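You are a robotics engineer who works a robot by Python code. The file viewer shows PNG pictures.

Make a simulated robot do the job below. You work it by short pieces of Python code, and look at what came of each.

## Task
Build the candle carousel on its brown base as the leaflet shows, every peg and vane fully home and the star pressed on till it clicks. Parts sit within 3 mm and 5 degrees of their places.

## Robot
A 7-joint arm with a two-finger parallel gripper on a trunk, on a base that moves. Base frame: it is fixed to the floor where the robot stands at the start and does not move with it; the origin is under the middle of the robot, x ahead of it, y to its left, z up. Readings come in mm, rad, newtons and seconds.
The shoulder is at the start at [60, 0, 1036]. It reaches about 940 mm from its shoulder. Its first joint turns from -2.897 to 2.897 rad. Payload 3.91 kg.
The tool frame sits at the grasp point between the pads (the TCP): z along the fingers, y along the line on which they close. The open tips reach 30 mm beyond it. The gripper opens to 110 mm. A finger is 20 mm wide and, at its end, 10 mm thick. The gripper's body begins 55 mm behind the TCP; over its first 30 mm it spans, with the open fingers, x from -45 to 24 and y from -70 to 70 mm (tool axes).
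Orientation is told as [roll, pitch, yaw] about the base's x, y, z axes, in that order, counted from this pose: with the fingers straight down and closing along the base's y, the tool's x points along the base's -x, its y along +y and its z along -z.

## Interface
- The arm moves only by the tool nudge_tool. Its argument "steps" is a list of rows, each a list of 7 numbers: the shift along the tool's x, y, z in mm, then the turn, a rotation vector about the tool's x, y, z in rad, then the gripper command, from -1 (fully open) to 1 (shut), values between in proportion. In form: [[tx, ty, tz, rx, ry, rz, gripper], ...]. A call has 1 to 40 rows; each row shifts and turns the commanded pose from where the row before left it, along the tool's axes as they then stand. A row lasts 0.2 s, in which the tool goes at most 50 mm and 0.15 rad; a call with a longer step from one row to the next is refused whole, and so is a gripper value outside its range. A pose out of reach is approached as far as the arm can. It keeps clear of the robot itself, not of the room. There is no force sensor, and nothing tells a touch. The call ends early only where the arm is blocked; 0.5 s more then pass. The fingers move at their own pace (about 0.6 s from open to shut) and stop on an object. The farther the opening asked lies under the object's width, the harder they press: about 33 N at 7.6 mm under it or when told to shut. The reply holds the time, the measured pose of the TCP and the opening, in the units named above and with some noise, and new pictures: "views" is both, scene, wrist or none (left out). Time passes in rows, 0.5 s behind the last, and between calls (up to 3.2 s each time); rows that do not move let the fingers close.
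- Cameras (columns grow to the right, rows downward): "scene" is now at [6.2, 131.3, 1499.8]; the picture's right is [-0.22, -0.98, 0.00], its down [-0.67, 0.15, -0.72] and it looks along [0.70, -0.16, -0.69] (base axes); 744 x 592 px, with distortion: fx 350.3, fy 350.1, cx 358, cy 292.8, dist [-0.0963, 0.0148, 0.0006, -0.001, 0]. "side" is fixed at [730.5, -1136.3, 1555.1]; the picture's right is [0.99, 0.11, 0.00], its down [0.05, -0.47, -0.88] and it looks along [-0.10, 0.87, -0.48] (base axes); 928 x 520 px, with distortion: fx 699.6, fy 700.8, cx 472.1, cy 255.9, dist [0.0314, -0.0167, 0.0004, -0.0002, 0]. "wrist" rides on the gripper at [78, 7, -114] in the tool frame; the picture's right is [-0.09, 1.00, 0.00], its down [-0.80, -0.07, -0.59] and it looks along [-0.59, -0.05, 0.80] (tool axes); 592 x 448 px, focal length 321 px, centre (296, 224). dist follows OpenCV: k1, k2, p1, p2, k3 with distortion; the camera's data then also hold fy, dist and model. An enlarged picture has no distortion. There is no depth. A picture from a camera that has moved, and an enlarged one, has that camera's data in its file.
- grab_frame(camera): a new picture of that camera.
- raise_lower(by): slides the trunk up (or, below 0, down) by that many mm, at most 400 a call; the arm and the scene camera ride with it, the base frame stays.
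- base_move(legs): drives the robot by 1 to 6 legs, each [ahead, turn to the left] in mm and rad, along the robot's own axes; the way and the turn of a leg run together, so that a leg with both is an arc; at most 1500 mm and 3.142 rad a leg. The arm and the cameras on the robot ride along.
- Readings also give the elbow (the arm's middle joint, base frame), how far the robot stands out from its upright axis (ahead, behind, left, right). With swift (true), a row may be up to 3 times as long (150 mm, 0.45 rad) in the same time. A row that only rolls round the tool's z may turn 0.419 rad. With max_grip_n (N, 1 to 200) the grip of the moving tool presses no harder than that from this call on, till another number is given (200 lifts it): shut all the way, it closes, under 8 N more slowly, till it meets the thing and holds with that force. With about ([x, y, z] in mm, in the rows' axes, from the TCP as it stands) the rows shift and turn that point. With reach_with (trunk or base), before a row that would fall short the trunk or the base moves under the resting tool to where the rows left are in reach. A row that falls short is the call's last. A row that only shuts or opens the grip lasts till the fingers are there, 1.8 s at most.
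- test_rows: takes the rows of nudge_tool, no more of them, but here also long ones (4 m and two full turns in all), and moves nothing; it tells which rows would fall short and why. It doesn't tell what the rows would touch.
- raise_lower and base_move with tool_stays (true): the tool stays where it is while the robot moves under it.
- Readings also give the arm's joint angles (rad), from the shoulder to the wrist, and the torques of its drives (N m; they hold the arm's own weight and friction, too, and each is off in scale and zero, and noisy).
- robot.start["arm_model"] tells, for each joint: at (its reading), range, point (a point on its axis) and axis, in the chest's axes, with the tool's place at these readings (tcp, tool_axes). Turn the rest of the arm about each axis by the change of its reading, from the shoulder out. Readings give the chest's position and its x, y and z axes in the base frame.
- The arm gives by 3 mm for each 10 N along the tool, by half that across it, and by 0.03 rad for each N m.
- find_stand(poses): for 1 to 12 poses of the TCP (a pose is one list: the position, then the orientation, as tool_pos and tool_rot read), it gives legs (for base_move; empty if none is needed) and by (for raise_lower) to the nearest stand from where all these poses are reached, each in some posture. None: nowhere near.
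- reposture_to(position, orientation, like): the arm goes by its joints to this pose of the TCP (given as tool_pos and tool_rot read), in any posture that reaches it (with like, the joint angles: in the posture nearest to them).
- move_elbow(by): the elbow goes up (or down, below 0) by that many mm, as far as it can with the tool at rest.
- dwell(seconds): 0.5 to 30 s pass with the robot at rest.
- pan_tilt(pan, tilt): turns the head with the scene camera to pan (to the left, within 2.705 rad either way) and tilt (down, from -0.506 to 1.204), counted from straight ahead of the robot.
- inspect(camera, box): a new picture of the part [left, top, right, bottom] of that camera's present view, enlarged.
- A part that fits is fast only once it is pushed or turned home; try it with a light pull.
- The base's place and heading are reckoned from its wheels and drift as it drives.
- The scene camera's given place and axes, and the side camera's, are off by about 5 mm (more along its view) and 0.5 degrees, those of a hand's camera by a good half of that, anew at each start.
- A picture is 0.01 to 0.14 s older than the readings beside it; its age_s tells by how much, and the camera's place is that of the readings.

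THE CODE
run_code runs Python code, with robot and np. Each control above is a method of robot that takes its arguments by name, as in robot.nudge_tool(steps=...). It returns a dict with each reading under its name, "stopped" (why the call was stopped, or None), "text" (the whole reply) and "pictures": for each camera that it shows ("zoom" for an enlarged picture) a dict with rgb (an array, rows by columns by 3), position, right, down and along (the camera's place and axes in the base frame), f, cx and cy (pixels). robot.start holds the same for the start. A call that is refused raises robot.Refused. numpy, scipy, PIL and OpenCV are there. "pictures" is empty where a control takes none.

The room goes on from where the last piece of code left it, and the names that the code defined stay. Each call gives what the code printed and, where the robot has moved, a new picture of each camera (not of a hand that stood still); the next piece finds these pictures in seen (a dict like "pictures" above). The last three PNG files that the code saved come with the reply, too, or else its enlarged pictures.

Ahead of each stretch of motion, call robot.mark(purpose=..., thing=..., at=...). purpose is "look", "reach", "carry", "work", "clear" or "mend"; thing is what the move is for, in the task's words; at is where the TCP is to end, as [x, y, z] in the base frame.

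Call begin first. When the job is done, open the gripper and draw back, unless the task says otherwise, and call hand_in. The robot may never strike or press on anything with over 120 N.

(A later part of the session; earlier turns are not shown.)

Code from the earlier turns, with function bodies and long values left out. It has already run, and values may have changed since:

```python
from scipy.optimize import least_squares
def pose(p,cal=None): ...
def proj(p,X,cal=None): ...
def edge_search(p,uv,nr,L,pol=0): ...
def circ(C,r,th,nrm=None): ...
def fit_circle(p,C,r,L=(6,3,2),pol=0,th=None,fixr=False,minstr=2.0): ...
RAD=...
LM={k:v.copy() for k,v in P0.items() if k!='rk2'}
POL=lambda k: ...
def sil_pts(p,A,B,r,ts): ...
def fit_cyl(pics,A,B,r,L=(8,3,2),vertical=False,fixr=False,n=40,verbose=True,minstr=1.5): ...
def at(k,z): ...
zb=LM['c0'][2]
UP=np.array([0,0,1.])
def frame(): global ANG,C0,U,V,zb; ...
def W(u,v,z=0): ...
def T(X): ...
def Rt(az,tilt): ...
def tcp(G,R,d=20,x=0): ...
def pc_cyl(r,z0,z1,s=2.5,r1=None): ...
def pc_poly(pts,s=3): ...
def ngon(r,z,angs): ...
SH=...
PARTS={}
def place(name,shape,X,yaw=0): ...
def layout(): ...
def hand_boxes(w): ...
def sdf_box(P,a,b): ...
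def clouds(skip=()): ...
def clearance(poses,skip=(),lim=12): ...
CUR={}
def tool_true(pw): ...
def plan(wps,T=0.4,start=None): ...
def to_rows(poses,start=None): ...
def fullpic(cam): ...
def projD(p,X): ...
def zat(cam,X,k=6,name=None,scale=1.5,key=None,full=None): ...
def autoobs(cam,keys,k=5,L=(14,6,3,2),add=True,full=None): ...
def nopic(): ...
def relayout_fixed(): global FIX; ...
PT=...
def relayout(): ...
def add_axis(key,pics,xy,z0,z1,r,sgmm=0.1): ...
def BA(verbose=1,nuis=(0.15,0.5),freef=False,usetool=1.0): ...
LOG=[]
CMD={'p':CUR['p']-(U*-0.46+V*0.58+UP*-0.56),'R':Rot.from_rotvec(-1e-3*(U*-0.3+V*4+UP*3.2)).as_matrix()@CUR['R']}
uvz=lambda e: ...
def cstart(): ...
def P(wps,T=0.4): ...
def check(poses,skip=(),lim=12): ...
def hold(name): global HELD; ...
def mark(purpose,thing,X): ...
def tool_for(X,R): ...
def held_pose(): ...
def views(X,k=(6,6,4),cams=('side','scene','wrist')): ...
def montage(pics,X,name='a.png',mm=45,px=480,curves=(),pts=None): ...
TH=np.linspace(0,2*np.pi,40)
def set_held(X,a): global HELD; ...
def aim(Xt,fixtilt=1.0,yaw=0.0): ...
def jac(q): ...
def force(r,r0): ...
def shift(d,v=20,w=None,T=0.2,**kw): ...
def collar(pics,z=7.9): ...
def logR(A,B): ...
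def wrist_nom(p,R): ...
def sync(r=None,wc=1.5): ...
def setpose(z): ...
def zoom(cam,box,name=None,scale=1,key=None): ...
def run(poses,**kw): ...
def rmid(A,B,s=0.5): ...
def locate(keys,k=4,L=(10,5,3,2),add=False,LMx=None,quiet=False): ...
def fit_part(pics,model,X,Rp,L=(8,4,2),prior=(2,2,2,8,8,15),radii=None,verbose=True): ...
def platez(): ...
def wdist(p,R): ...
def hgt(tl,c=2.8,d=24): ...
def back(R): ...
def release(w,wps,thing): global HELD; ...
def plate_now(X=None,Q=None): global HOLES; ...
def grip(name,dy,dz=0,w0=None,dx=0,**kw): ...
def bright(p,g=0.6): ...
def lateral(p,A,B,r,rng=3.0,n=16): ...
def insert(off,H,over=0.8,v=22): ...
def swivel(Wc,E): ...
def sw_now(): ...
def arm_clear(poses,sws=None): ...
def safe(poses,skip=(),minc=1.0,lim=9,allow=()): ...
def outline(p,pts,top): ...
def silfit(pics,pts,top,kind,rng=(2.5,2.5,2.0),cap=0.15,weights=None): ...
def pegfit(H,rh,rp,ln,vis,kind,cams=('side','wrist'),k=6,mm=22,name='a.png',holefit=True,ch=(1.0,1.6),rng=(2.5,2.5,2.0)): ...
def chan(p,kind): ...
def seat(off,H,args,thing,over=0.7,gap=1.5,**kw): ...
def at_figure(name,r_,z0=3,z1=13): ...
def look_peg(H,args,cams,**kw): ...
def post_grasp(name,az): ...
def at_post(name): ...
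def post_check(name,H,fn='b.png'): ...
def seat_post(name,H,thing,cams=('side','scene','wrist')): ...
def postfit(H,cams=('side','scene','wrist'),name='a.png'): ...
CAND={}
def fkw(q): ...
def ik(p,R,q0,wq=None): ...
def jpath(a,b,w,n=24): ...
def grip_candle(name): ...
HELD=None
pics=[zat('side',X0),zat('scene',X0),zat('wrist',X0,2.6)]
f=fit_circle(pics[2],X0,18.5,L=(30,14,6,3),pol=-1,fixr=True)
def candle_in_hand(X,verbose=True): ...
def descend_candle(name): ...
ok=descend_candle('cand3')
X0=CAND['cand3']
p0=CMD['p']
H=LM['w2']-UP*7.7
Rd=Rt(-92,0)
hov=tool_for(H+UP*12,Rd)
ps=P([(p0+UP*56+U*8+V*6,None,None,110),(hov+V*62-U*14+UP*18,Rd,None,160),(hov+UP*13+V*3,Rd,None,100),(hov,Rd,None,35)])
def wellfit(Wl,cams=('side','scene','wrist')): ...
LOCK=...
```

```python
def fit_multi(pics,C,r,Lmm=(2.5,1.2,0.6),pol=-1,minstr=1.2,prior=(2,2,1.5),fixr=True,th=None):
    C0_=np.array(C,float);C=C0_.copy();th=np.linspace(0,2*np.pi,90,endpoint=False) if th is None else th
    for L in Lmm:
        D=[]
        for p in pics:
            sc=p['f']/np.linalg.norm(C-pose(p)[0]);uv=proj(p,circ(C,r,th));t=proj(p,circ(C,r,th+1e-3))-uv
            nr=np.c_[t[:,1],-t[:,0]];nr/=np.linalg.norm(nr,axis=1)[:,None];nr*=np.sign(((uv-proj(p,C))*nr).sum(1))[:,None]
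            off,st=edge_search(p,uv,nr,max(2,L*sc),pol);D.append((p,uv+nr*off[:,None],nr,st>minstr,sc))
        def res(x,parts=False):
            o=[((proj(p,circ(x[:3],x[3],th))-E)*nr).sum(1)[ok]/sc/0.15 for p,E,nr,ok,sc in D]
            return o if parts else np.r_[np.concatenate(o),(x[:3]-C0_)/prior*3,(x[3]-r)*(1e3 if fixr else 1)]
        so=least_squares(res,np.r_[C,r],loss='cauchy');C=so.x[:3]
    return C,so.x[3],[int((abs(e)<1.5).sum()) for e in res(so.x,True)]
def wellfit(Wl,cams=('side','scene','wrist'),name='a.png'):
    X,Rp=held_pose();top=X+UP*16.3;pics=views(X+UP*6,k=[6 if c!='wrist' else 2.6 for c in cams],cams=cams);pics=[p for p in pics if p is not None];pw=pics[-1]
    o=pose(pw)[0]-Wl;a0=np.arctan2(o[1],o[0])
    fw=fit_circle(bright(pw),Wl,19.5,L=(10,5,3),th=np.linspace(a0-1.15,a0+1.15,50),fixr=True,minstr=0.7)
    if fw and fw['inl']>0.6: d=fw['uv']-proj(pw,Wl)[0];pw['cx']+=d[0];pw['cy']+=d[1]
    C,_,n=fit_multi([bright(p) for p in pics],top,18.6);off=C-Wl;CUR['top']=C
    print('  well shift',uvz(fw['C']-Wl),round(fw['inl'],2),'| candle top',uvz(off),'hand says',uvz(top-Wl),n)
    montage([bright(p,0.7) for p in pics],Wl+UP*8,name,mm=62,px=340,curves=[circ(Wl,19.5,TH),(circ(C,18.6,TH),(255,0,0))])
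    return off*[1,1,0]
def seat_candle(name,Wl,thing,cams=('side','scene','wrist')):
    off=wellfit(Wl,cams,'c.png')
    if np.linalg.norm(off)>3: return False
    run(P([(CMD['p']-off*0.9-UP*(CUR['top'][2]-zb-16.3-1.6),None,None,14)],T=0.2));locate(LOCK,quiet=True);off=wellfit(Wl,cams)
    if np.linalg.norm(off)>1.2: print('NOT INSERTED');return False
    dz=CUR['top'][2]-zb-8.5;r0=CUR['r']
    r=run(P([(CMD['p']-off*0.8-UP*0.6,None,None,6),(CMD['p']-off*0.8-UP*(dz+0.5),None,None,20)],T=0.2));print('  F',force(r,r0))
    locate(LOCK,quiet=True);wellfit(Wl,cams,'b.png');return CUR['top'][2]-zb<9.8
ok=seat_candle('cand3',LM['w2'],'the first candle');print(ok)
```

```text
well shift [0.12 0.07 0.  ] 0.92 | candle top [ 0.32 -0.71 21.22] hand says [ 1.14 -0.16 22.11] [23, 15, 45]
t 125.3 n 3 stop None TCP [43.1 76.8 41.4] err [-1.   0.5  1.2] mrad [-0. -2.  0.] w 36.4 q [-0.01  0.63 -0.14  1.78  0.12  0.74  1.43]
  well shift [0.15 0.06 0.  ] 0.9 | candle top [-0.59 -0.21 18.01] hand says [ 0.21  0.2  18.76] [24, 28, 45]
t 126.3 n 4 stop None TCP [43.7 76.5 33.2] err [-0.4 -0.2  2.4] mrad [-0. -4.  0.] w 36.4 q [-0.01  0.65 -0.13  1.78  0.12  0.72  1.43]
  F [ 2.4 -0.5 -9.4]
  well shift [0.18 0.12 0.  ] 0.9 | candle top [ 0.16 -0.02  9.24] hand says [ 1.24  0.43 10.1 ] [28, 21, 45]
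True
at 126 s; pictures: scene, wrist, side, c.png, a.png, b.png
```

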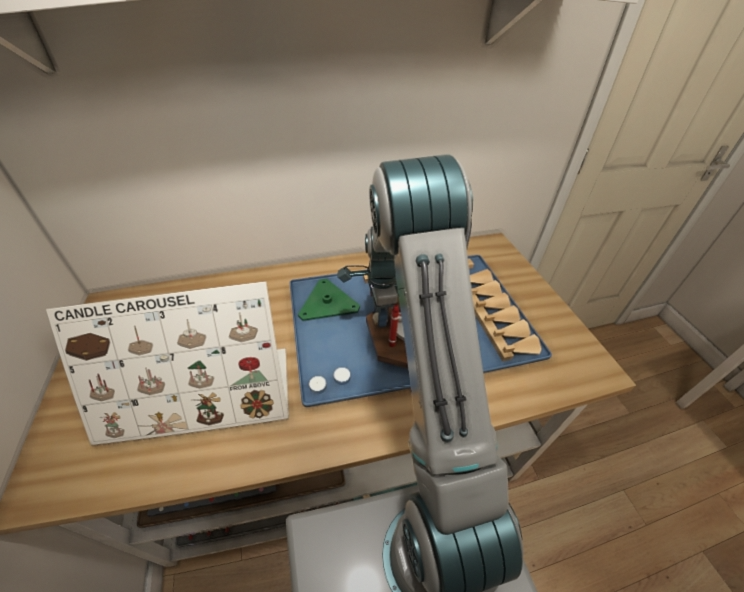

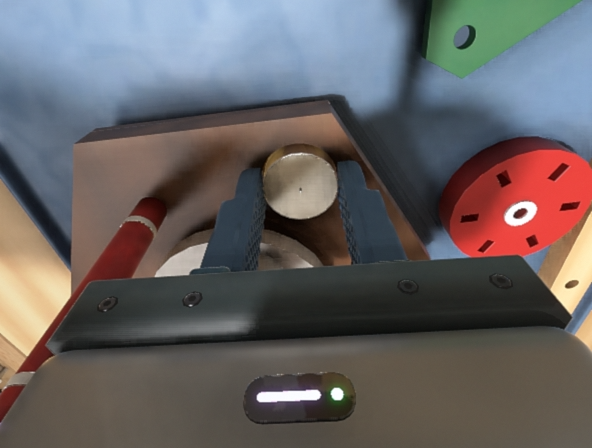

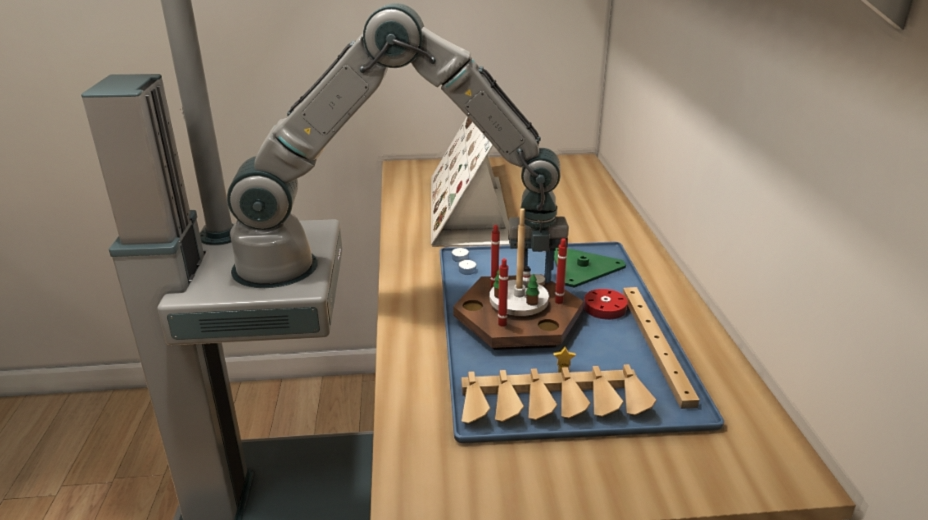

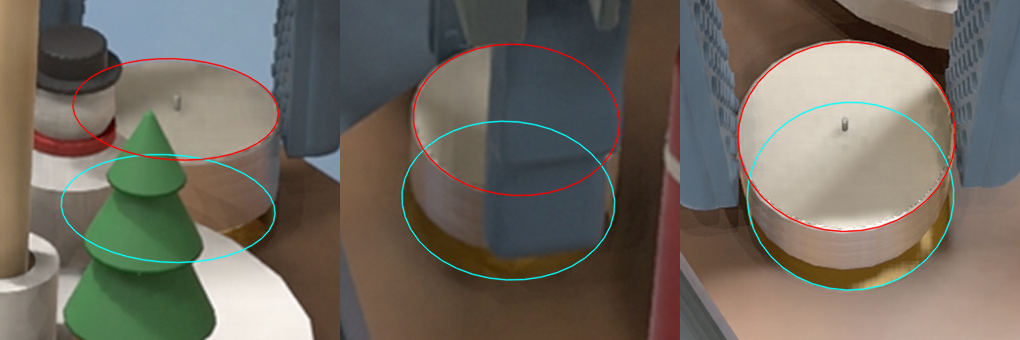

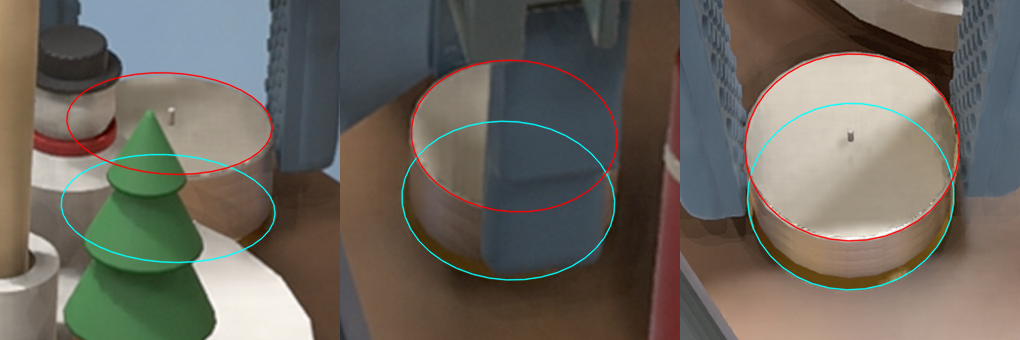

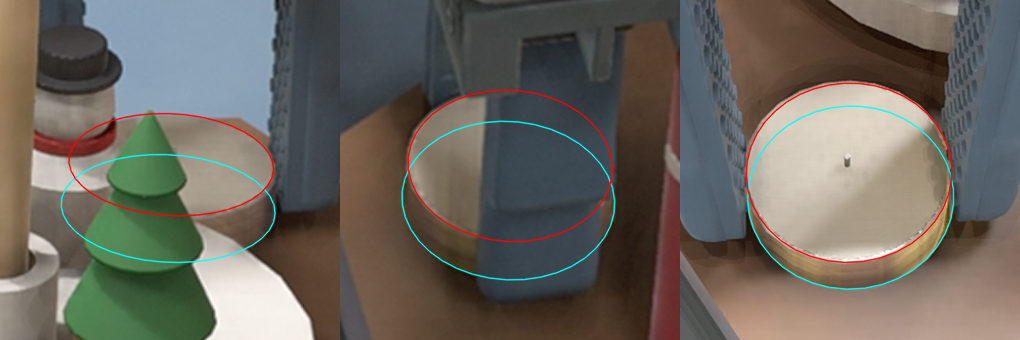

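```python
PT['cand3']=('candle',tuple(T(LM['w2'])[:2])+(-7.3,),0);relayout()
r=release(44,[(CMD['p']+UP*18,None,44,90),(CMD['p']+UP*26+V*30,None,46,120)],'the first candle')
def seat_candle(name,Wl,thing,cams=('side','scene','wrist')):
    off=wellfit(Wl,cams,'a.png')
    if np.linalg.norm(off)>3: return False
    run(P([(CMD['p']-off*0.9-UP*(CUR['top'][2]-zb-16.3-1.6),None,None,14)],T=0.2));locate(LOCK,quiet=True);off=wellfit(Wl,cams)
    if np.linalg.norm(off)>1.2: print('NOT INSERTED');return False
    dz=CUR['top'][2]-zb-8.8;r0=CUR['r']
    r=run(P([(CMD['p']-off*0.8-UP*0.6,None,None,6),(CMD['p']-off*0.8-UP*(dz+0.3),None,None,20)],T=0.2));print('  F',force(r,r0))
    locate(LOCK,quiet=True);wellfit(Wl,cams,'a.png');return CUR['top'][2]-zb<9.9
Rg=Rt(-45,0);pre=CAND['cand2']+UP*41
ps=P([(pre+UP*32+U*25-V*10,Rt(-52,0),50,190),(pre+UP*14,Rg,50,100),(pre,Rg,50,50)])
if safe(ps,lim=22):
    mark('reach','the second candle (step 6)',CAND['cand2']+UP*23);r=run(ps)
    if descend_candle('cand2'):
        HELD[1][1]=0;p0=CMD['p'];Rc=CMD['R'];H=LM['w3']-UP*7.3;Rd=Rt(0,0);hov=tool_for(H+UP*12,Rd)
        ps=P([(p0+UP*50-U*10-V*12,None,None,110),(W(-130,70,66),Rt(-8,0),None,170),(hov-U*26+V*6+UP*17,Rd,None,160),(hov+UP*12-U*2,Rd,None,100),(hov,Rd,None,35)])
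        print(clearance([(tool_for(H,Rd),Rd,44)],lim=15))
        if safe(ps,allow=('tray/held',),lim=22):
            mark('carry','the second candle into the near well',tool_for(H,Rd));r=run(ps)
            LOCK=['w1'];off=wellfit(LM['w3'])
```

```text
t 128.1 n 5 stop None TCP [ 43.5 106.9  57.2] err [-1.2  0.4  0.8] mrad [ 0. -3. -1.] w 45.6 q [-0.07  0.6  -0.14  1.78  0.12  0.77  1.49]
clear {'post1/body': (19.4, 1), 'cand3/tip': (21.3, 0), 'cand2/tip': (12.8, 9)} arm (74.8, 0, -26) sw 4 | every row is in reach
t 130.6 n 10 stop None TCP [-84.7 196.8  21.8] err [-1.5 -0.3  0.8] mrad [-1. -1. -2.] w 49.7 q [-0.14  0.45  0.05  2.21 -0.05  0.48  1.03]
  candle top in tool [ 0.64  0.23 41.44] inl 0.54 mad 0.59 off [-1.07  0.43  0.  ]
t 131.3 n 2 stop None TCP [-84.7 197.   14.1] err [-1.1 -1.1 -0.4] mrad [-0. -1. -2.] w 49.7 q [-0.14  0.47  0.05  2.21 -0.05  0.46  1.04]
  candle top in tool [ 0.82  0.27 33.81] inl 0.49 mad 0.85 off [-1.22  0.8   0.  ]
t 132.4 n 3 stop None TCP [-86.3 197.7   3.9] err [-1.9 -0.5  0.6] mrad [-0. -0. -2.] w 49.7 q [-0.15  0.5   0.04  2.21 -0.05  0.43  1.04]
  candle top in tool [-0.08 -0.46 23.6 ] inl 0.46 mad 0.93 off [-2.7   0.27  0.  ]
t 133.7 n 2 stop None TCP [-86.8 197.4   3.9] err [-2.1 -0.4  0.6] mrad [-0. -0. -3.] w 36.7 q [-0.15  0.5   0.04  2.21 -0.05  0.43  1.04]
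  candle top in tool [-0.69 -0.59 23.62] inl 0.43 mad 1.03 off [-2.93 -0.5   0.  ]
{'base/tip': (2.6, 0), 'base/held': (0.7, 0), 'tree1/box': (10.9, 0), 'plate/held': (14.0, 0)}
clear {'cand1/tip': (20.2, 0), 'cand1/held': (21.7, 0), 'tray/tip': (14.4, 0), 'tray/held': (4.5, 0), 'base/held': (4.7, 13), 'base/tip': (14.6, 13), 'post1/body': (20.4, 13), 'post2/body': (20.4, 13), 'plate/held': (14.0, 13), 'tree1/held': (21.4, 13), 'tree1/box': (21.7, 13)} arm (44.9, 13, -32) sw -2 | every row is in reach
t 136.9 n 14 stop None TCP [-88.8  -0.8  45.2] err [-0.2 -1.6  1.1] mrad [-2.  3.  4.] w 36.7 q [ 0.47  0.41  0.19  2.18 -0.14  0.56 -0.17]
  well shift [-0.98 -0.18  0.  ] 0.96 | candle top [ 0.56 -1.22 22.34] hand says [-0.23 -0.9  21.59] [27, 22, 52]
at 137 s; pictures: scene, wrist, side, a.png
```

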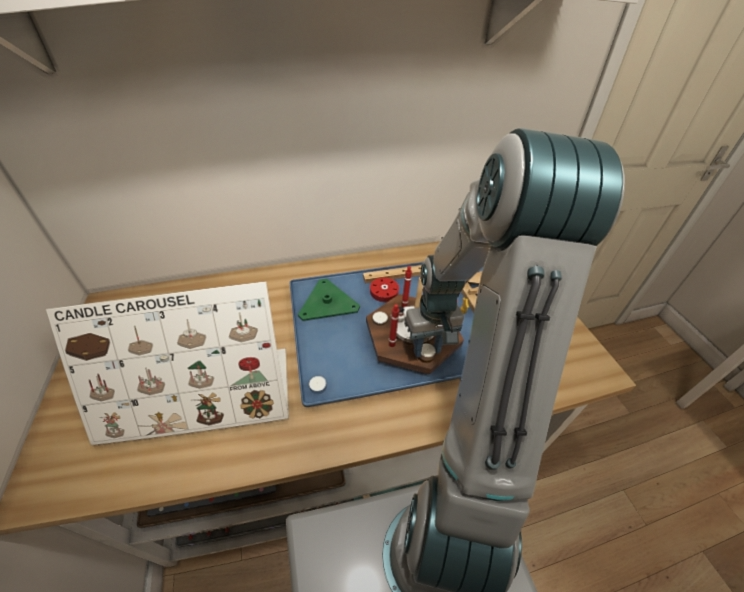

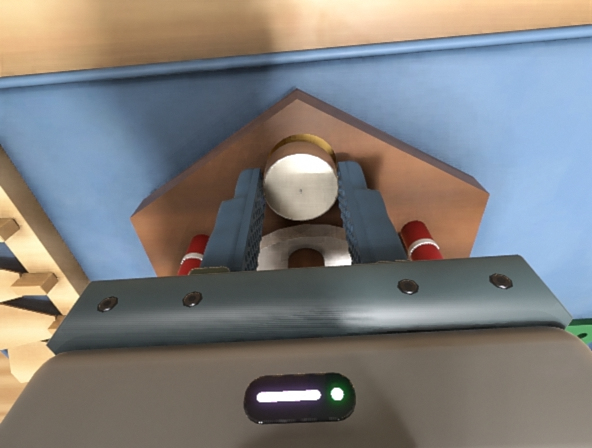

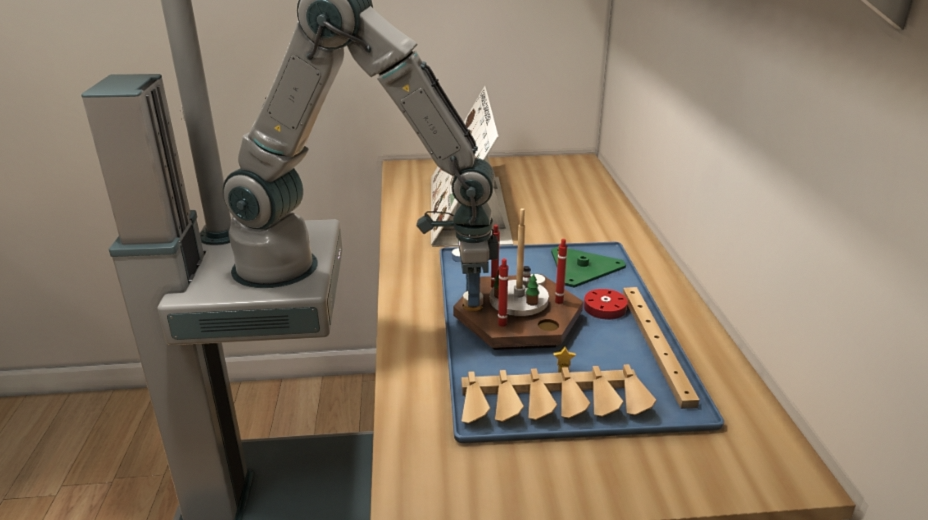

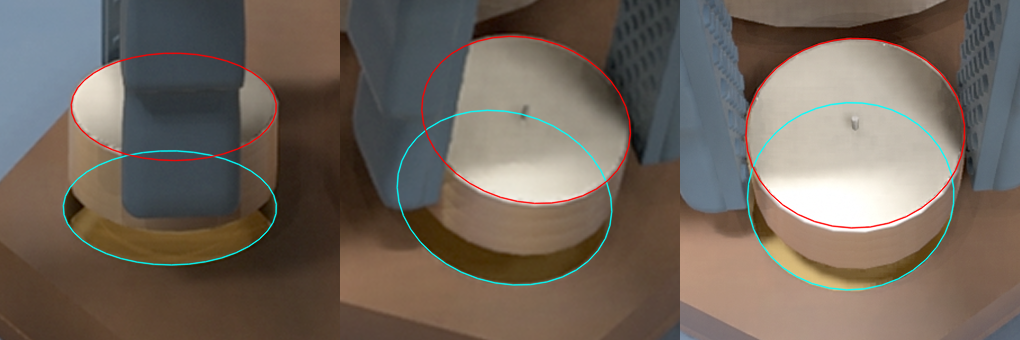

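```python
LOCK=[]
_loc=locate
def locate(keys,**kw):
    if keys: _loc(keys,**kw)
ok=seat_candle('cand2',LM['w3'],'the second candle');print(ok)
if ok:
    PT['cand2']=('candle',tuple(T(LM['w3'])[:2])+(-7.3,),0);relayout()
    r=release(44,[(CMD['p']+UP*18,None,44,90),(CMD['p']+UP*26-U*28,None,46,120)],'the second candle')
    Rg=Rt(45,0);pre=CAND['cand1']+UP*36
    ps=P([(W(-125,100,60),Rt(15,0),50,190),(pre+UP*32-V*25-U*5,Rt(42,0),50,190),(pre+UP*14,Rg,50,100),(pre,Rg,50,50)])
    if safe(ps,lim=25):
        mark('reach','the third candle (step 6)',CAND['cand1']+UP*23);r=run(ps)
        if descend_candle('cand1'):
            HELD[1][1]=0;p0=CMD['p'];Rc=CMD['R'];H=LM['w1']-UP*7.3;Rd=Rt(92,0);hov=tool_for(H+UP*12,Rd)
            ps=P([(p0+UP*52-U*8-V*14,None,None,110),(W(-135,80,70),Rt(55,0),None,200),(W(-128,-85,70),Rt(72,0),None,200),(W(-60,-150,72),Rt(86,0),None,200),(W(28,-140,70),Rd,None,180),(hov+UP*14-V*3,Rd,None,130),(hov,Rd,None,35)])
            print(clearance([(tool_for(H,Rd),Rd,44)],lim=15))
            if safe(ps,allow=('tray/held',),lim=25):
                mark('carry','the third candle into the far right well',tool_for(H,Rd));r=run(ps)
                LOCK=['hub'];off=wellfit(LM['w1'],name='b.png')
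```

```text
well shift [-0.98 -0.18  0.  ] 0.96 | candle top [ 0.63 -1.22 22.24] hand says [-0.23 -0.9  21.59] [28, 21, 53]
t 137.9 n 3 stop None TCP [-89.4   1.1  41. ] err [-0.4 -0.1  1.4] mrad [-1.  4.  5.] w 36.7 q [ 0.47  0.42  0.18  2.18 -0.15  0.55 -0.16]
  well shift [-0.62  0.52  0.  ] 0.94 | candle top [-0.11 -0.06 17.62] hand says [-0.88  1.01 17.41] [32, 36, 49]
t 138.8 n 4 stop None TCP [-88.8   1.3  31.5] err [0.7 0.2 0.7] mrad [-0.  4.  5.] w 36.7 q [ 0.46  0.44  0.18  2.18 -0.15  0.53 -0.16]
  F [ 1.1 -0.3 -0.9]
  well shift [0.3  0.52 0.  ] 0.5 | candle top [-0.31  0.63  8.27] hand says [-0.25  1.25  7.91] [13, 11, 51]
True
t 140.4 n 5 stop None TCP [-117.4    0.8   57.5] err [-0.6 -0.7  0.7] mrad [0. 1. 3.] w 46.0 q [ 0.5   0.34  0.2   2.26 -0.13  0.56 -0.2 ]
clear {'cand2/tip': (19.2, 0), 'cand1/tip': (8.7, 11), 'leaflet/box': (15.7, 11), 'leaflet/fing': (23.4, 10), 'leaflet/body': (15.5, 11), 'tray/tip': (22.0, 11), 'leaflet/ring': (24.0, 11)} arm (44.1, 11, 27) sw -3 | every row is in reach
t 143.2 n 12 stop None TCP [-95.7 254.4  16.6] err [ 0.2 -0.8  0.4] mrad [ 4. -1.  0.] w 49.7 q [-0.02  0.5   0.37  2.19 -0.36  0.5  -0.12]
  candle top in tool [ 0.14  0.98 36.2 ] inl 0.81 mad 0.33 off [-0.67  0.29  0.  ]
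t 144.3 n 4 stop None TCP [-96.7 254.9   4.2] err [-0.2 -1.1  1.6] mrad [ 4. -1.  0.] w 49.7 q [-0.04  0.53  0.35  2.2  -0.38  0.47 -0.09]
  candle top in tool [-0.14  0.01 23.84] inl 0.61 mad 0.64 off [-0.78  0.19  0.  ]
t 145.6 n 2 stop None TCP [-96.6 255.1   4. ] err [-0.1 -0.8  1.2] mrad [3. 0. 1.] w 36.9 q [-0.04  0.53  0.35  2.2  -0.38  0.47 -0.09]
  candle top in tool [-0.19 -0.45 23.64] inl 0.5 mad 0.81 off [-0.33  0.11  0.  ]
{'base/tip': (2.6, 0), 'base/held': (0.8, 0), 'tree2/box': (9.4, 0), 'plate/tip': (13.8, 0), 'plate/fing': (14.8, 0), 'plate/held': (14.1, 0)}
clear {'tray/tip': (14.1, 0), 'tray/held': (4.1, 0), 'leaflet/body': (13.7, 0), 'leaflet/box': (16.3, 0), 'leaflet/ring': (22.2, 0), 'cand2/held': (22.0, 9), 'post2/body': (15.6, 18), 'post2/box': (20.6, 13), 'base/held': (4.7, 22), 'plate/tip': (14.9, 22), 'plate/held': (14.1, 22), 'base/tip': (14.6, 22), 'tree2/fing': (21.8, 22), 'tree2/held': (21.3, 22), 'tree2/tip': (23.7, 22), 'tree2/box': (21.0, 22), 'plate/fing': (24.6, 22)} arm (41.2, 22, 20) sw -10 | every row is in reach
t 150.4 n 23 stop None TCP [ 44.4 -76.6  44.7] err [ 0.8 -0.6  0.1] mrad [2. 3. 0.] w 36.9 q [ 0.7   0.75  0.47  1.63 -0.42  0.87 -1.66]
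  well shift [-0.24  0.64  0.  ] 0.9 | candle top [ 0.86 -0.82 20.89] hand says [ 0.31 -0.25 21.07] [40, 20, 49]
at 150 s; pictures: scene, wrist, side, a.png, b.png
```

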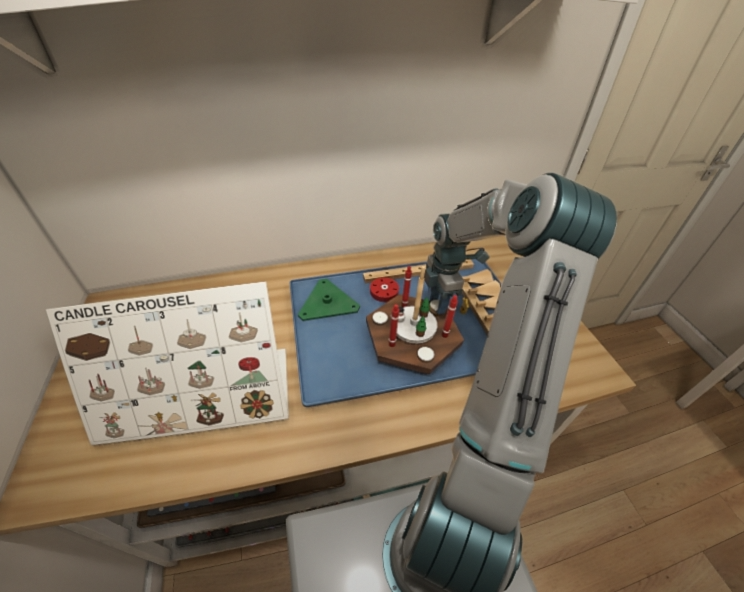

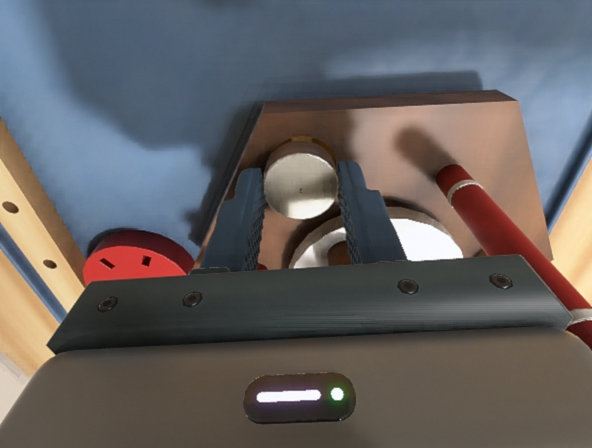

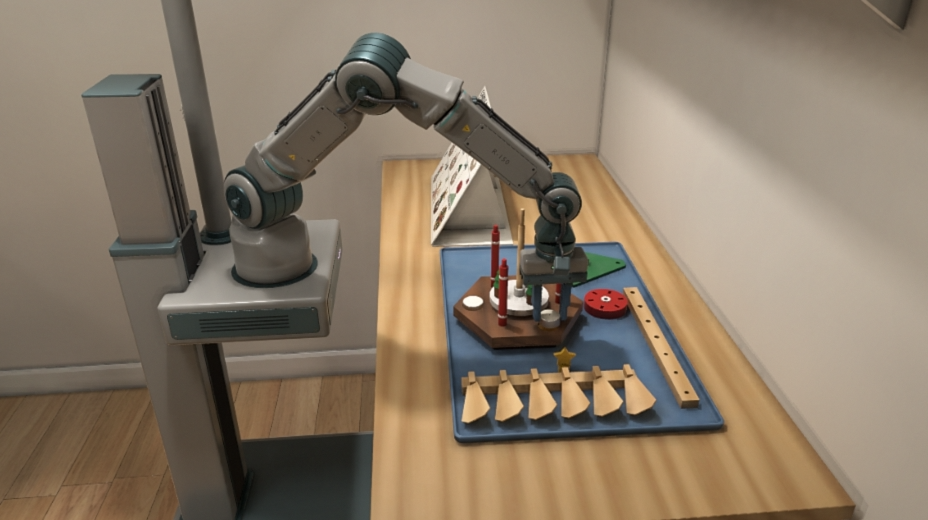

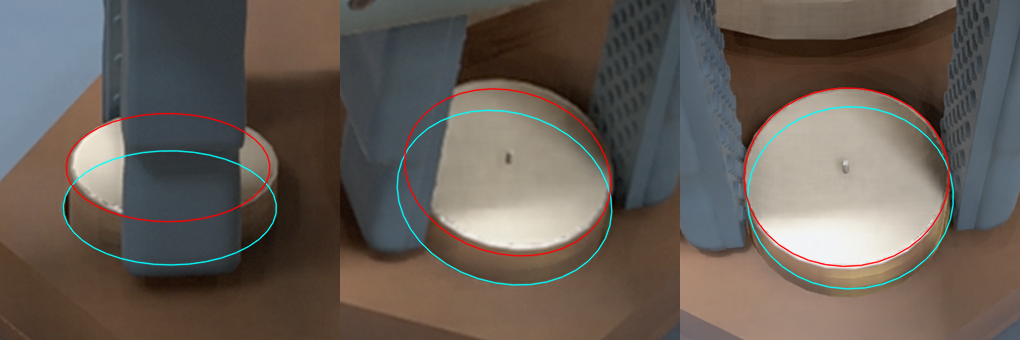

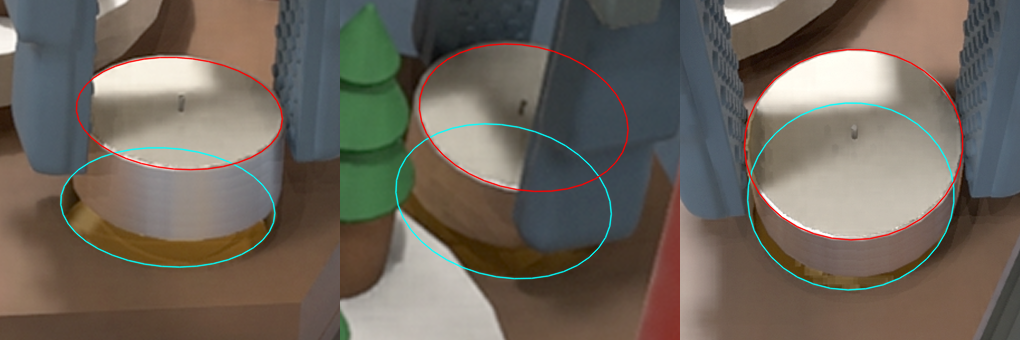

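```python
LOCK=[]
ok=seat_candle('cand1',LM['w1'],'the third candle');print(ok)
if ok:
    PT['cand1']=('candle',tuple(T(LM['w1'])[:2])+(-7.3,),0);relayout()
    r=release(44,[(CMD['p']+UP*18,None,44,90),(CMD['p']+UP*32-V*22+U*14,None,44,120)],'the third candle')
    print(T(LM['rf']),[T(LM[k]) for k in('rfA','rfB','rfC')])
    SH['roof']=np.vstack([pc_poly(ngon(93.5,8,[-8,8,112,128,232,248])),pc_poly(ngon(93.5,0,[-8,8,112,128,232,248])),pc_cyl(13.1,8,24)]);PT['roof']=('roof',tuple(T(LM['rf'])[:2])+(-36,),0);relayout()
    Rg=Rt(0,0);pg=at('rf',LM['rfA'][2]+3+30);pre=pg+UP*21
    ps=P([(W(165,-85,85),Rt(80,0),42,200),(W(200,40,85),Rt(48,0),42,200),(pre+UP*35-V*22+U*6,Rt(6,0),40,200),(pre+UP*12,Rg,40,110),(pre,Rg,40,50)])
    if safe(ps,lim=30,minc=5):
        mark('reach','the green roof (step 7)',pg);r=run(ps);locate(['rf','rfB','rfC'],k=3.5)
        print('boss in tool',(LM['rf']-CUR['p'])@CUR['R'])
```

```text
well shift [-0.25  0.64  0.  ] 0.86 | candle top [ 0.84 -0.81 20.89] hand says [ 0.31 -0.25 21.07] [39, 21, 48]
t 151.1 n 2 stop None TCP [ 43.1 -75.3  42. ] err [-0.1  0.4  0.7] mrad [2. 3. 1.] w 36.9 q [ 0.7   0.75  0.47  1.64 -0.42  0.86 -1.65]
  well shift [-0.43  0.69  0.  ] 0.9 | candle top [-0.13  0.65 17.94] hand says [-0.92  1.04 18.41] [44, 24, 44]
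t 152.2 n 4 stop None TCP [ 43.6 -76.4  32.6] err [ 0.6 -0.6  0.7] mrad [1. 1. 1.] w 36.9 q [ 0.69  0.76  0.46  1.64 -0.43  0.84 -1.65]
  F [-0.1  0.  -2.1]
  well shift [-0.43  0.3   0.  ] 0.84 | candle top [ 0.46 -0.65  9.24] hand says [-0.38 -0.09  8.95] [35, 23, 49]
True
t 154.0 n 5 stop None TCP [ 58.  -98.5  64.5] err [ 1.3 -0.9  0.5] mrad [2. 3. 1.] w 43.7 q [ 0.72  0.76  0.48  1.53 -0.4   0.95 -1.71]
[169.06 194.99 -12.46] [array([246.98, 195.02, -28.08]), array([130.07, 127.49, -28.07]), array([130.09, 262.44, -28.08])]
clear {'cand1/tip': (27.4, 0), 'roof/tip': (10.5, 16)} arm (80.2, 0, -19) sw -19 | every row is in reach
t 157.7 n 17 stop None TCP [169.  194.5  26. ] err [-0.  -1.   0.2] mrad [-3.  1.  3.] w 40.8 q [-0.03  0.95  0.15  1.19 -0.14  1.01  0.2 ]
locate ['rf', 'rfB', 'rfC'] shift [ 0.55 -0.57  0.97] [-0.2 -0.   0.1] maxres 0.3 err vs cmd [ 0.52 -1.08  1.06]
boss in tool [ 0.47  1.18 39.44]
at 158 s; pictures: scene, wrist, side, a.png
```

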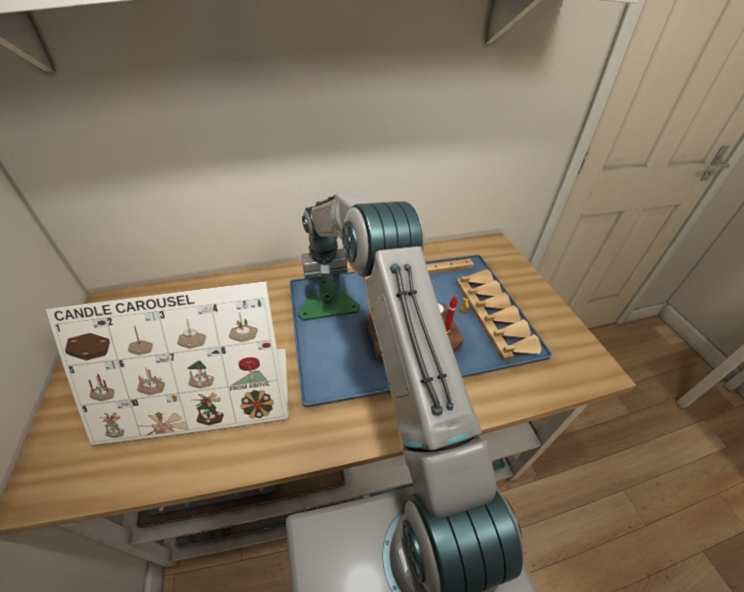

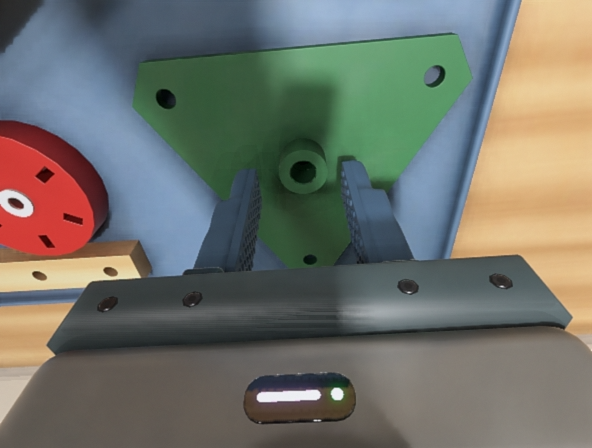

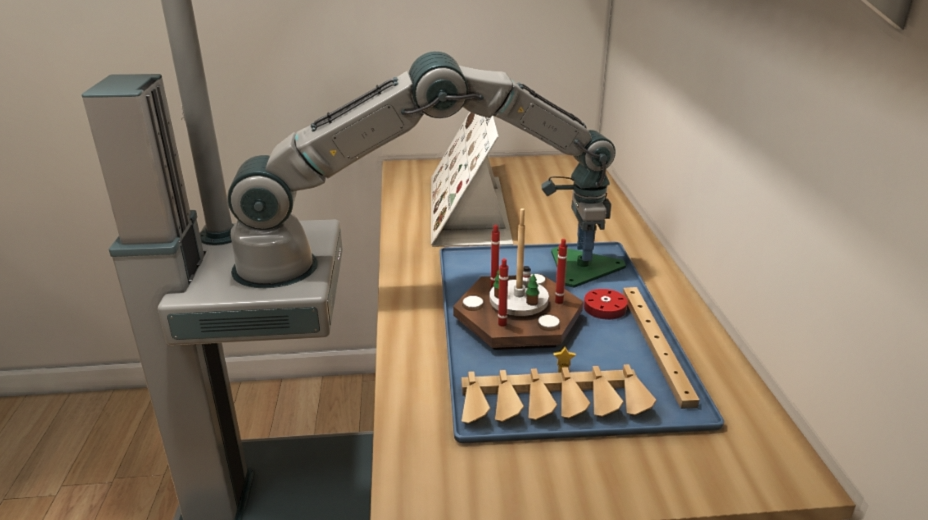

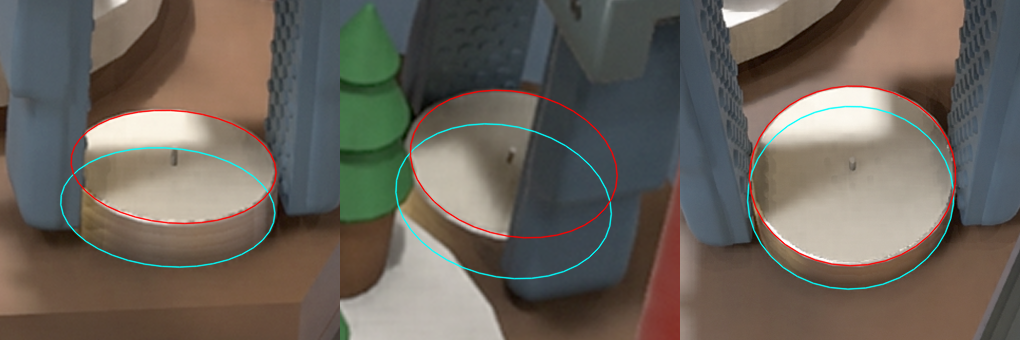

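```python
p=zat('side',C0,5.5)
for k in('w1','w2','w3'):
    f=fit_circle(p,LM[k]+UP*9,18.6,L=(6,3,2),pol=-1,fixr=True);print(k,uvz(f['C']-LM[k]),round(f['inl'],2))
t=(LM['rf']-CUR['p'])@CUR['R']
r=run(P([(CMD['p']+CMD['R']@[t[0],t[1],0]-UP*21.7,None,38,40)],T=0.2));locate(['rf','rfB','rfC'],k=3.5)
t=(LM['rf']-CUR['p'])@CUR['R'];print('boss in tool',t)
if np.hypot(t[0],t[1])<2 and 15<t[2]<19.5:
    r=grip('roof',t[1],dx=t[0]*0.6)
    s,X0,Q0=PARTS['roof'];RFH={k:Q0.T@(LM[k]-X0) for k in('rf','rfA','rfB','rfC')}
    pw=[zat('wrist',LM[k],3.5) for k in('rf','rfB','rfC','rfA')]
    Y,Q=fit_part(pw,RFH,X0,Q0,prior=(1,1,1,5,5,15));PARTS['roof']=(s,Y,Q);hold('roof');print(HELD[1])
    p0=CMD['p'];Rc=CMD['R'];hov=tool_for(C0+UP*203,Rc);dirh=(p0-hov)*[1,1,0];dirh/=np.linalg.norm(dirh)
    ps=P([(p0+UP*35,None,None,90),(hov+dirh*165-UP*10,None,None,190),(hov+dirh*85+UP*16,None,None,170),(hov+UP*12,None,None,130),(hov,None,None,40)])
    if 23<r['gripper_width']<28 and safe(ps,allow=('tray/held',),lim=25):
        mark('carry','the green roof onto the spindle and the three posts',tool_for(C0+UP*120,Rc));r=run(ps)
        X,Rp=held_pose();pics=[zat('side',X,5),zat('scene',X,5)]
        Y,Q=fit_part(pics,RFH,X,Rp);print('hand says',T(X))
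        montage(pics,X,mm=200,px=480,curves=[circ(Y+Q@RFH[k],RAD[k],TH) for k in RFH])
```

```text
w1 [ 0.48 -0.11  9.  ] 0.78
w2 [0.42 0.04 9.  ] 0.6
w3 [0.53 0.21 9.  ] 0.79
t 158.7 n 4 stop None TCP [168.9 196.    4.5] err [ 0.5 -0.2  0.6] mrad [-3. -0.  3.] w 39.1 q [-0.03  0.98  0.14  1.19 -0.15  0.98  0.2 ]
locate ['rf', 'rfB', 'rfC'] shift [ 0.5  -0.37  0.88] [-0.1  0.   0.4] maxres 0.4 err vs cmd [ 0.79 -0.5   1.18]
boss in tool [ 0.32 -0.62 17.86]
t 159.7 n 2 stop None TCP [168.8 195.5   4.4] err [ 0.7 -0.   0.3] mrad [-3.  0.  3.] w 25.1 q [-0.03  0.98  0.14  1.19 -0.15  0.98  0.2 ]
part [('wr', 'rf'), ('wr', 'rfB'), ('wr', 'rfC')] [168.75 194.69 -36.31] axis [0.83 0.37] yaw -0.04 maxres 0.3 sd [0.04 0.03 0.16 1.66 4.28 0.68]
[ 0.24 -0.46 41.2 ]
clear {'tray/tip': (14.5, 0), 'tray/held': (3.2, 0), 'shaft/held': (6.5, 16), 'shaft/tip': (17.7, 16)} arm (82.6, 0, 23) sw -7 | every row is in reach
t 163.4 n 17 stop None TCP [ -0.2   0.5 244.8] err [-0.9  0.2  1.2] mrad [-3.  0.  4.] w 25.1 q [ 0.34  0.3   0.1   1.66 -0.04  1.19 -0.22]
part [('si', 'rfA'), ('si', 'rfB'), ('si', 'rfC'), ('sc', 'rf'), ('sc', 'rfB'), ('sc', 'rfC')] [  0.1   -0.16 203.92] axis [-0.73  0.27] yaw -0.01 maxres 0.8 sd [0.07 0.08 0.07 1.17 1.42 1.09]
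hand says [ -0.46  -0.03 203.62]
at 163 s; pictures: scene, wrist, side, a.png
```

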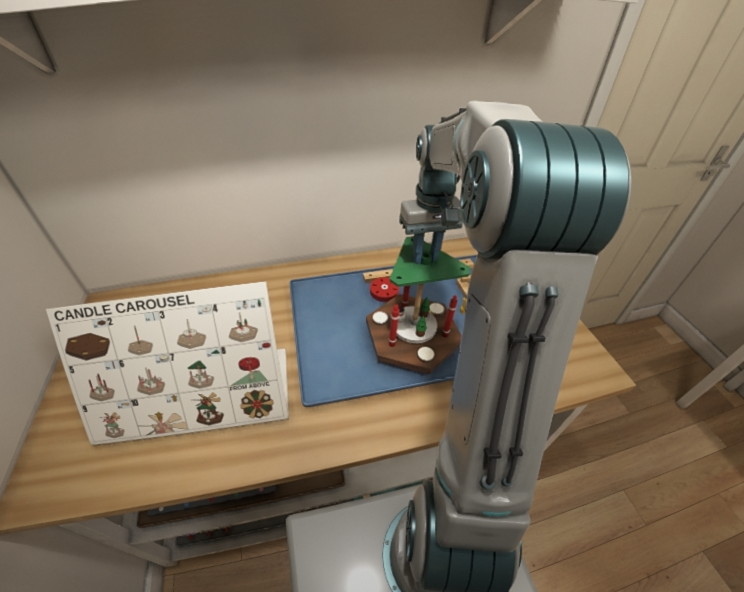

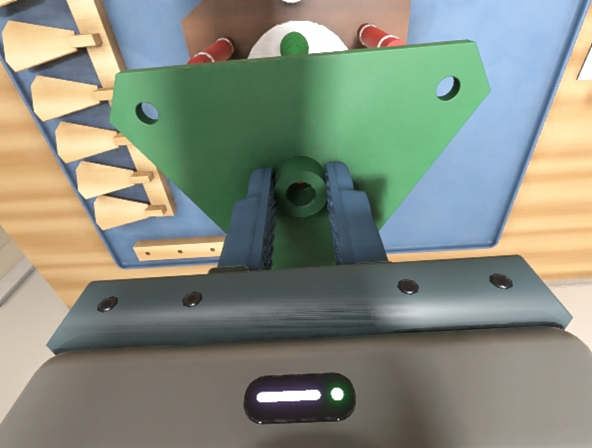

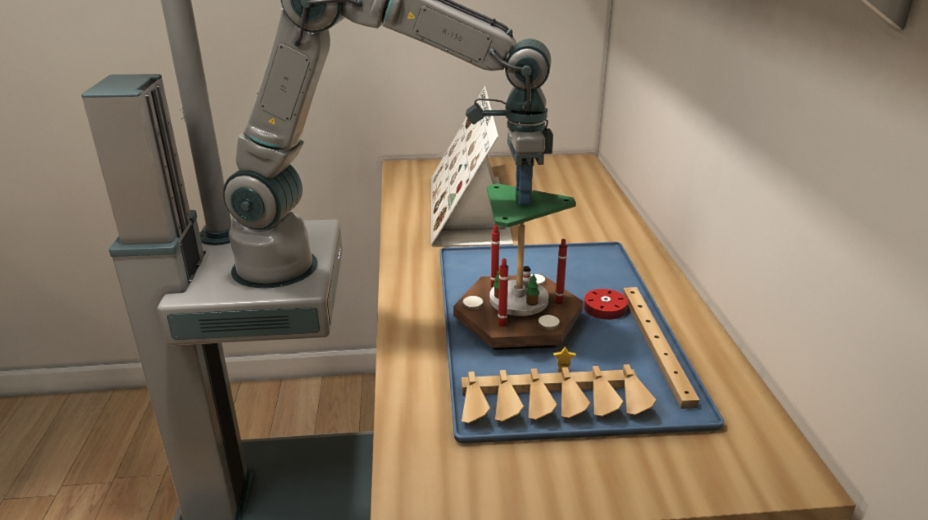

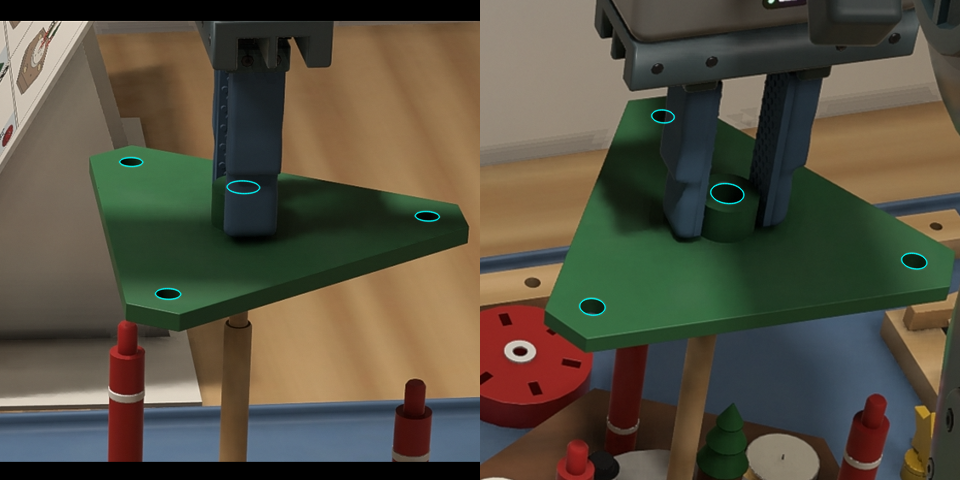

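```python
pics=[zat('side',C0+UP*90,4.2),zat('scene',C0+UP*70,5)]
A,B,rr=fit_cyl(pics,C0+UP*75,C0+UP*120,6,fixr=True,vertical=True);SHX=A-C0;print('shaft',T(A))
for k in('hA','hB','hC'):
    A,B,rr=fit_cyl(pics,LM[k]+UP*(40 if k=='hA' else 60),LM[k]+UP*(95 if k!='hA' else 70),7.85,fixr=True,vertical=True,verbose=False);print(k,uvz(A-LM[k])[:2])
def roof_now(z=None):
    X,Rp=held_pose();return fit_part([zat('side',X,5),zat('scene',X,5)],RFH,X,Rp)
d=(C0+SHX-Y)*[1,1,0]
r=run(P([(CMD['p']+d*0.8-UP*4,None,None,20),(CMD['p']+d*0.8-UP*(Y[2]-zb-167),None,None,45)],T=0.3));Y,Q=roof_now()
d=(C0+SHX-Y)*[1,1,0]
if np.linalg.norm(d)<1.5:
    r0=CUR['r'];r=run(P([(CMD['p']+d*0.7-UP*1,None,None,8),(CMD['p']+d*0.7-UP*8,None,None,20)],T=0.2));Y,Q=roof_now()
    if Y[2]-zb<160.5:
        r=run(P([(CMD['p']-UP*(Y[2]-zb-137),None,None,35)],T=0.2));Y,Q=roof_now()
        pics=[zat('side',Y,5),zat('scene',Y,5),zat('wrist',Y-U*30,1.3)]
        montage([bright(p,0.75) for p in pics],Y,mm=190,px=460,curves=[circ(LM[k]+UP*134,4.4,TH) for k in('hA','hB','hC')])
```

```text
cyl [702.98  -1.3  917.21] [702.98  -1.3  962.21] d=12.00 [('side', 0.31, 0.32, 79), ('scene', -0.11, 0.12, 80)]
shaft [ 0.22  0.25 75.  ]
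hA [0.32 0.22]
hB [ 0.03 -0.04]
hC [ 0.09 -0.1 ]
t 165.1 n 7 stop None TCP [  0.6   0.8 207.8] err [0.5 0.1 1. ] mrad [-2.  1.  4.] w 25.1 q [ 0.34  0.33  0.1   1.72 -0.04  1.09 -0.21]
part [('si', 'rfA'), ('si', 'rfB'), ('si', 'rfC'), ('sc', 'rfB'), ('sc', 'rfC')] [  0.94   0.16 167.48] axis [-0.92  0.42] yaw 0.01 maxres 1.0 sd [0.07 0.11 0.08 1.26 1.51 1.14]
t 166.1 n 4 stop None TCP [  0.2   0.6 199.9] err [ 0.7 -0.5  1.1] mrad [-4.  0.  4.] w 25.1 q [ 0.34  0.34  0.1   1.73 -0.04  1.07 -0.21]
part [('si', 'rfA'), ('si', 'rfB'), ('si', 'rfC'), ('sc', 'rfB'), ('sc', 'rfC')] [  0.41  -0.47 159.12] axis [-0.48  0.17] yaw -0.01 maxres 0.7 sd [0.07 0.11 0.08 1.22 1.5  1.13]
t 167.4 n 5 stop None TCP [  0.3   0.7 178. ] err [ 0.9 -0.2  1.5] mrad [-3.  1.  4.] w 25.1 q [ 0.33  0.36  0.1   1.76 -0.04  1.02 -0.21]
part [('si', 'rfA'), ('si', 'rfB'), ('si', 'rfC'), ('sc', 'rfB'), ('sc', 'rfC')] [  1.27  -0.17 138.07] axis [-0.13  0.13] yaw 0.0 maxres 1.0 sd [0.07 0.11 0.09 1.29 1.55 1.15]
at 167 s; pictures: scene, wrist, side, a.png
```

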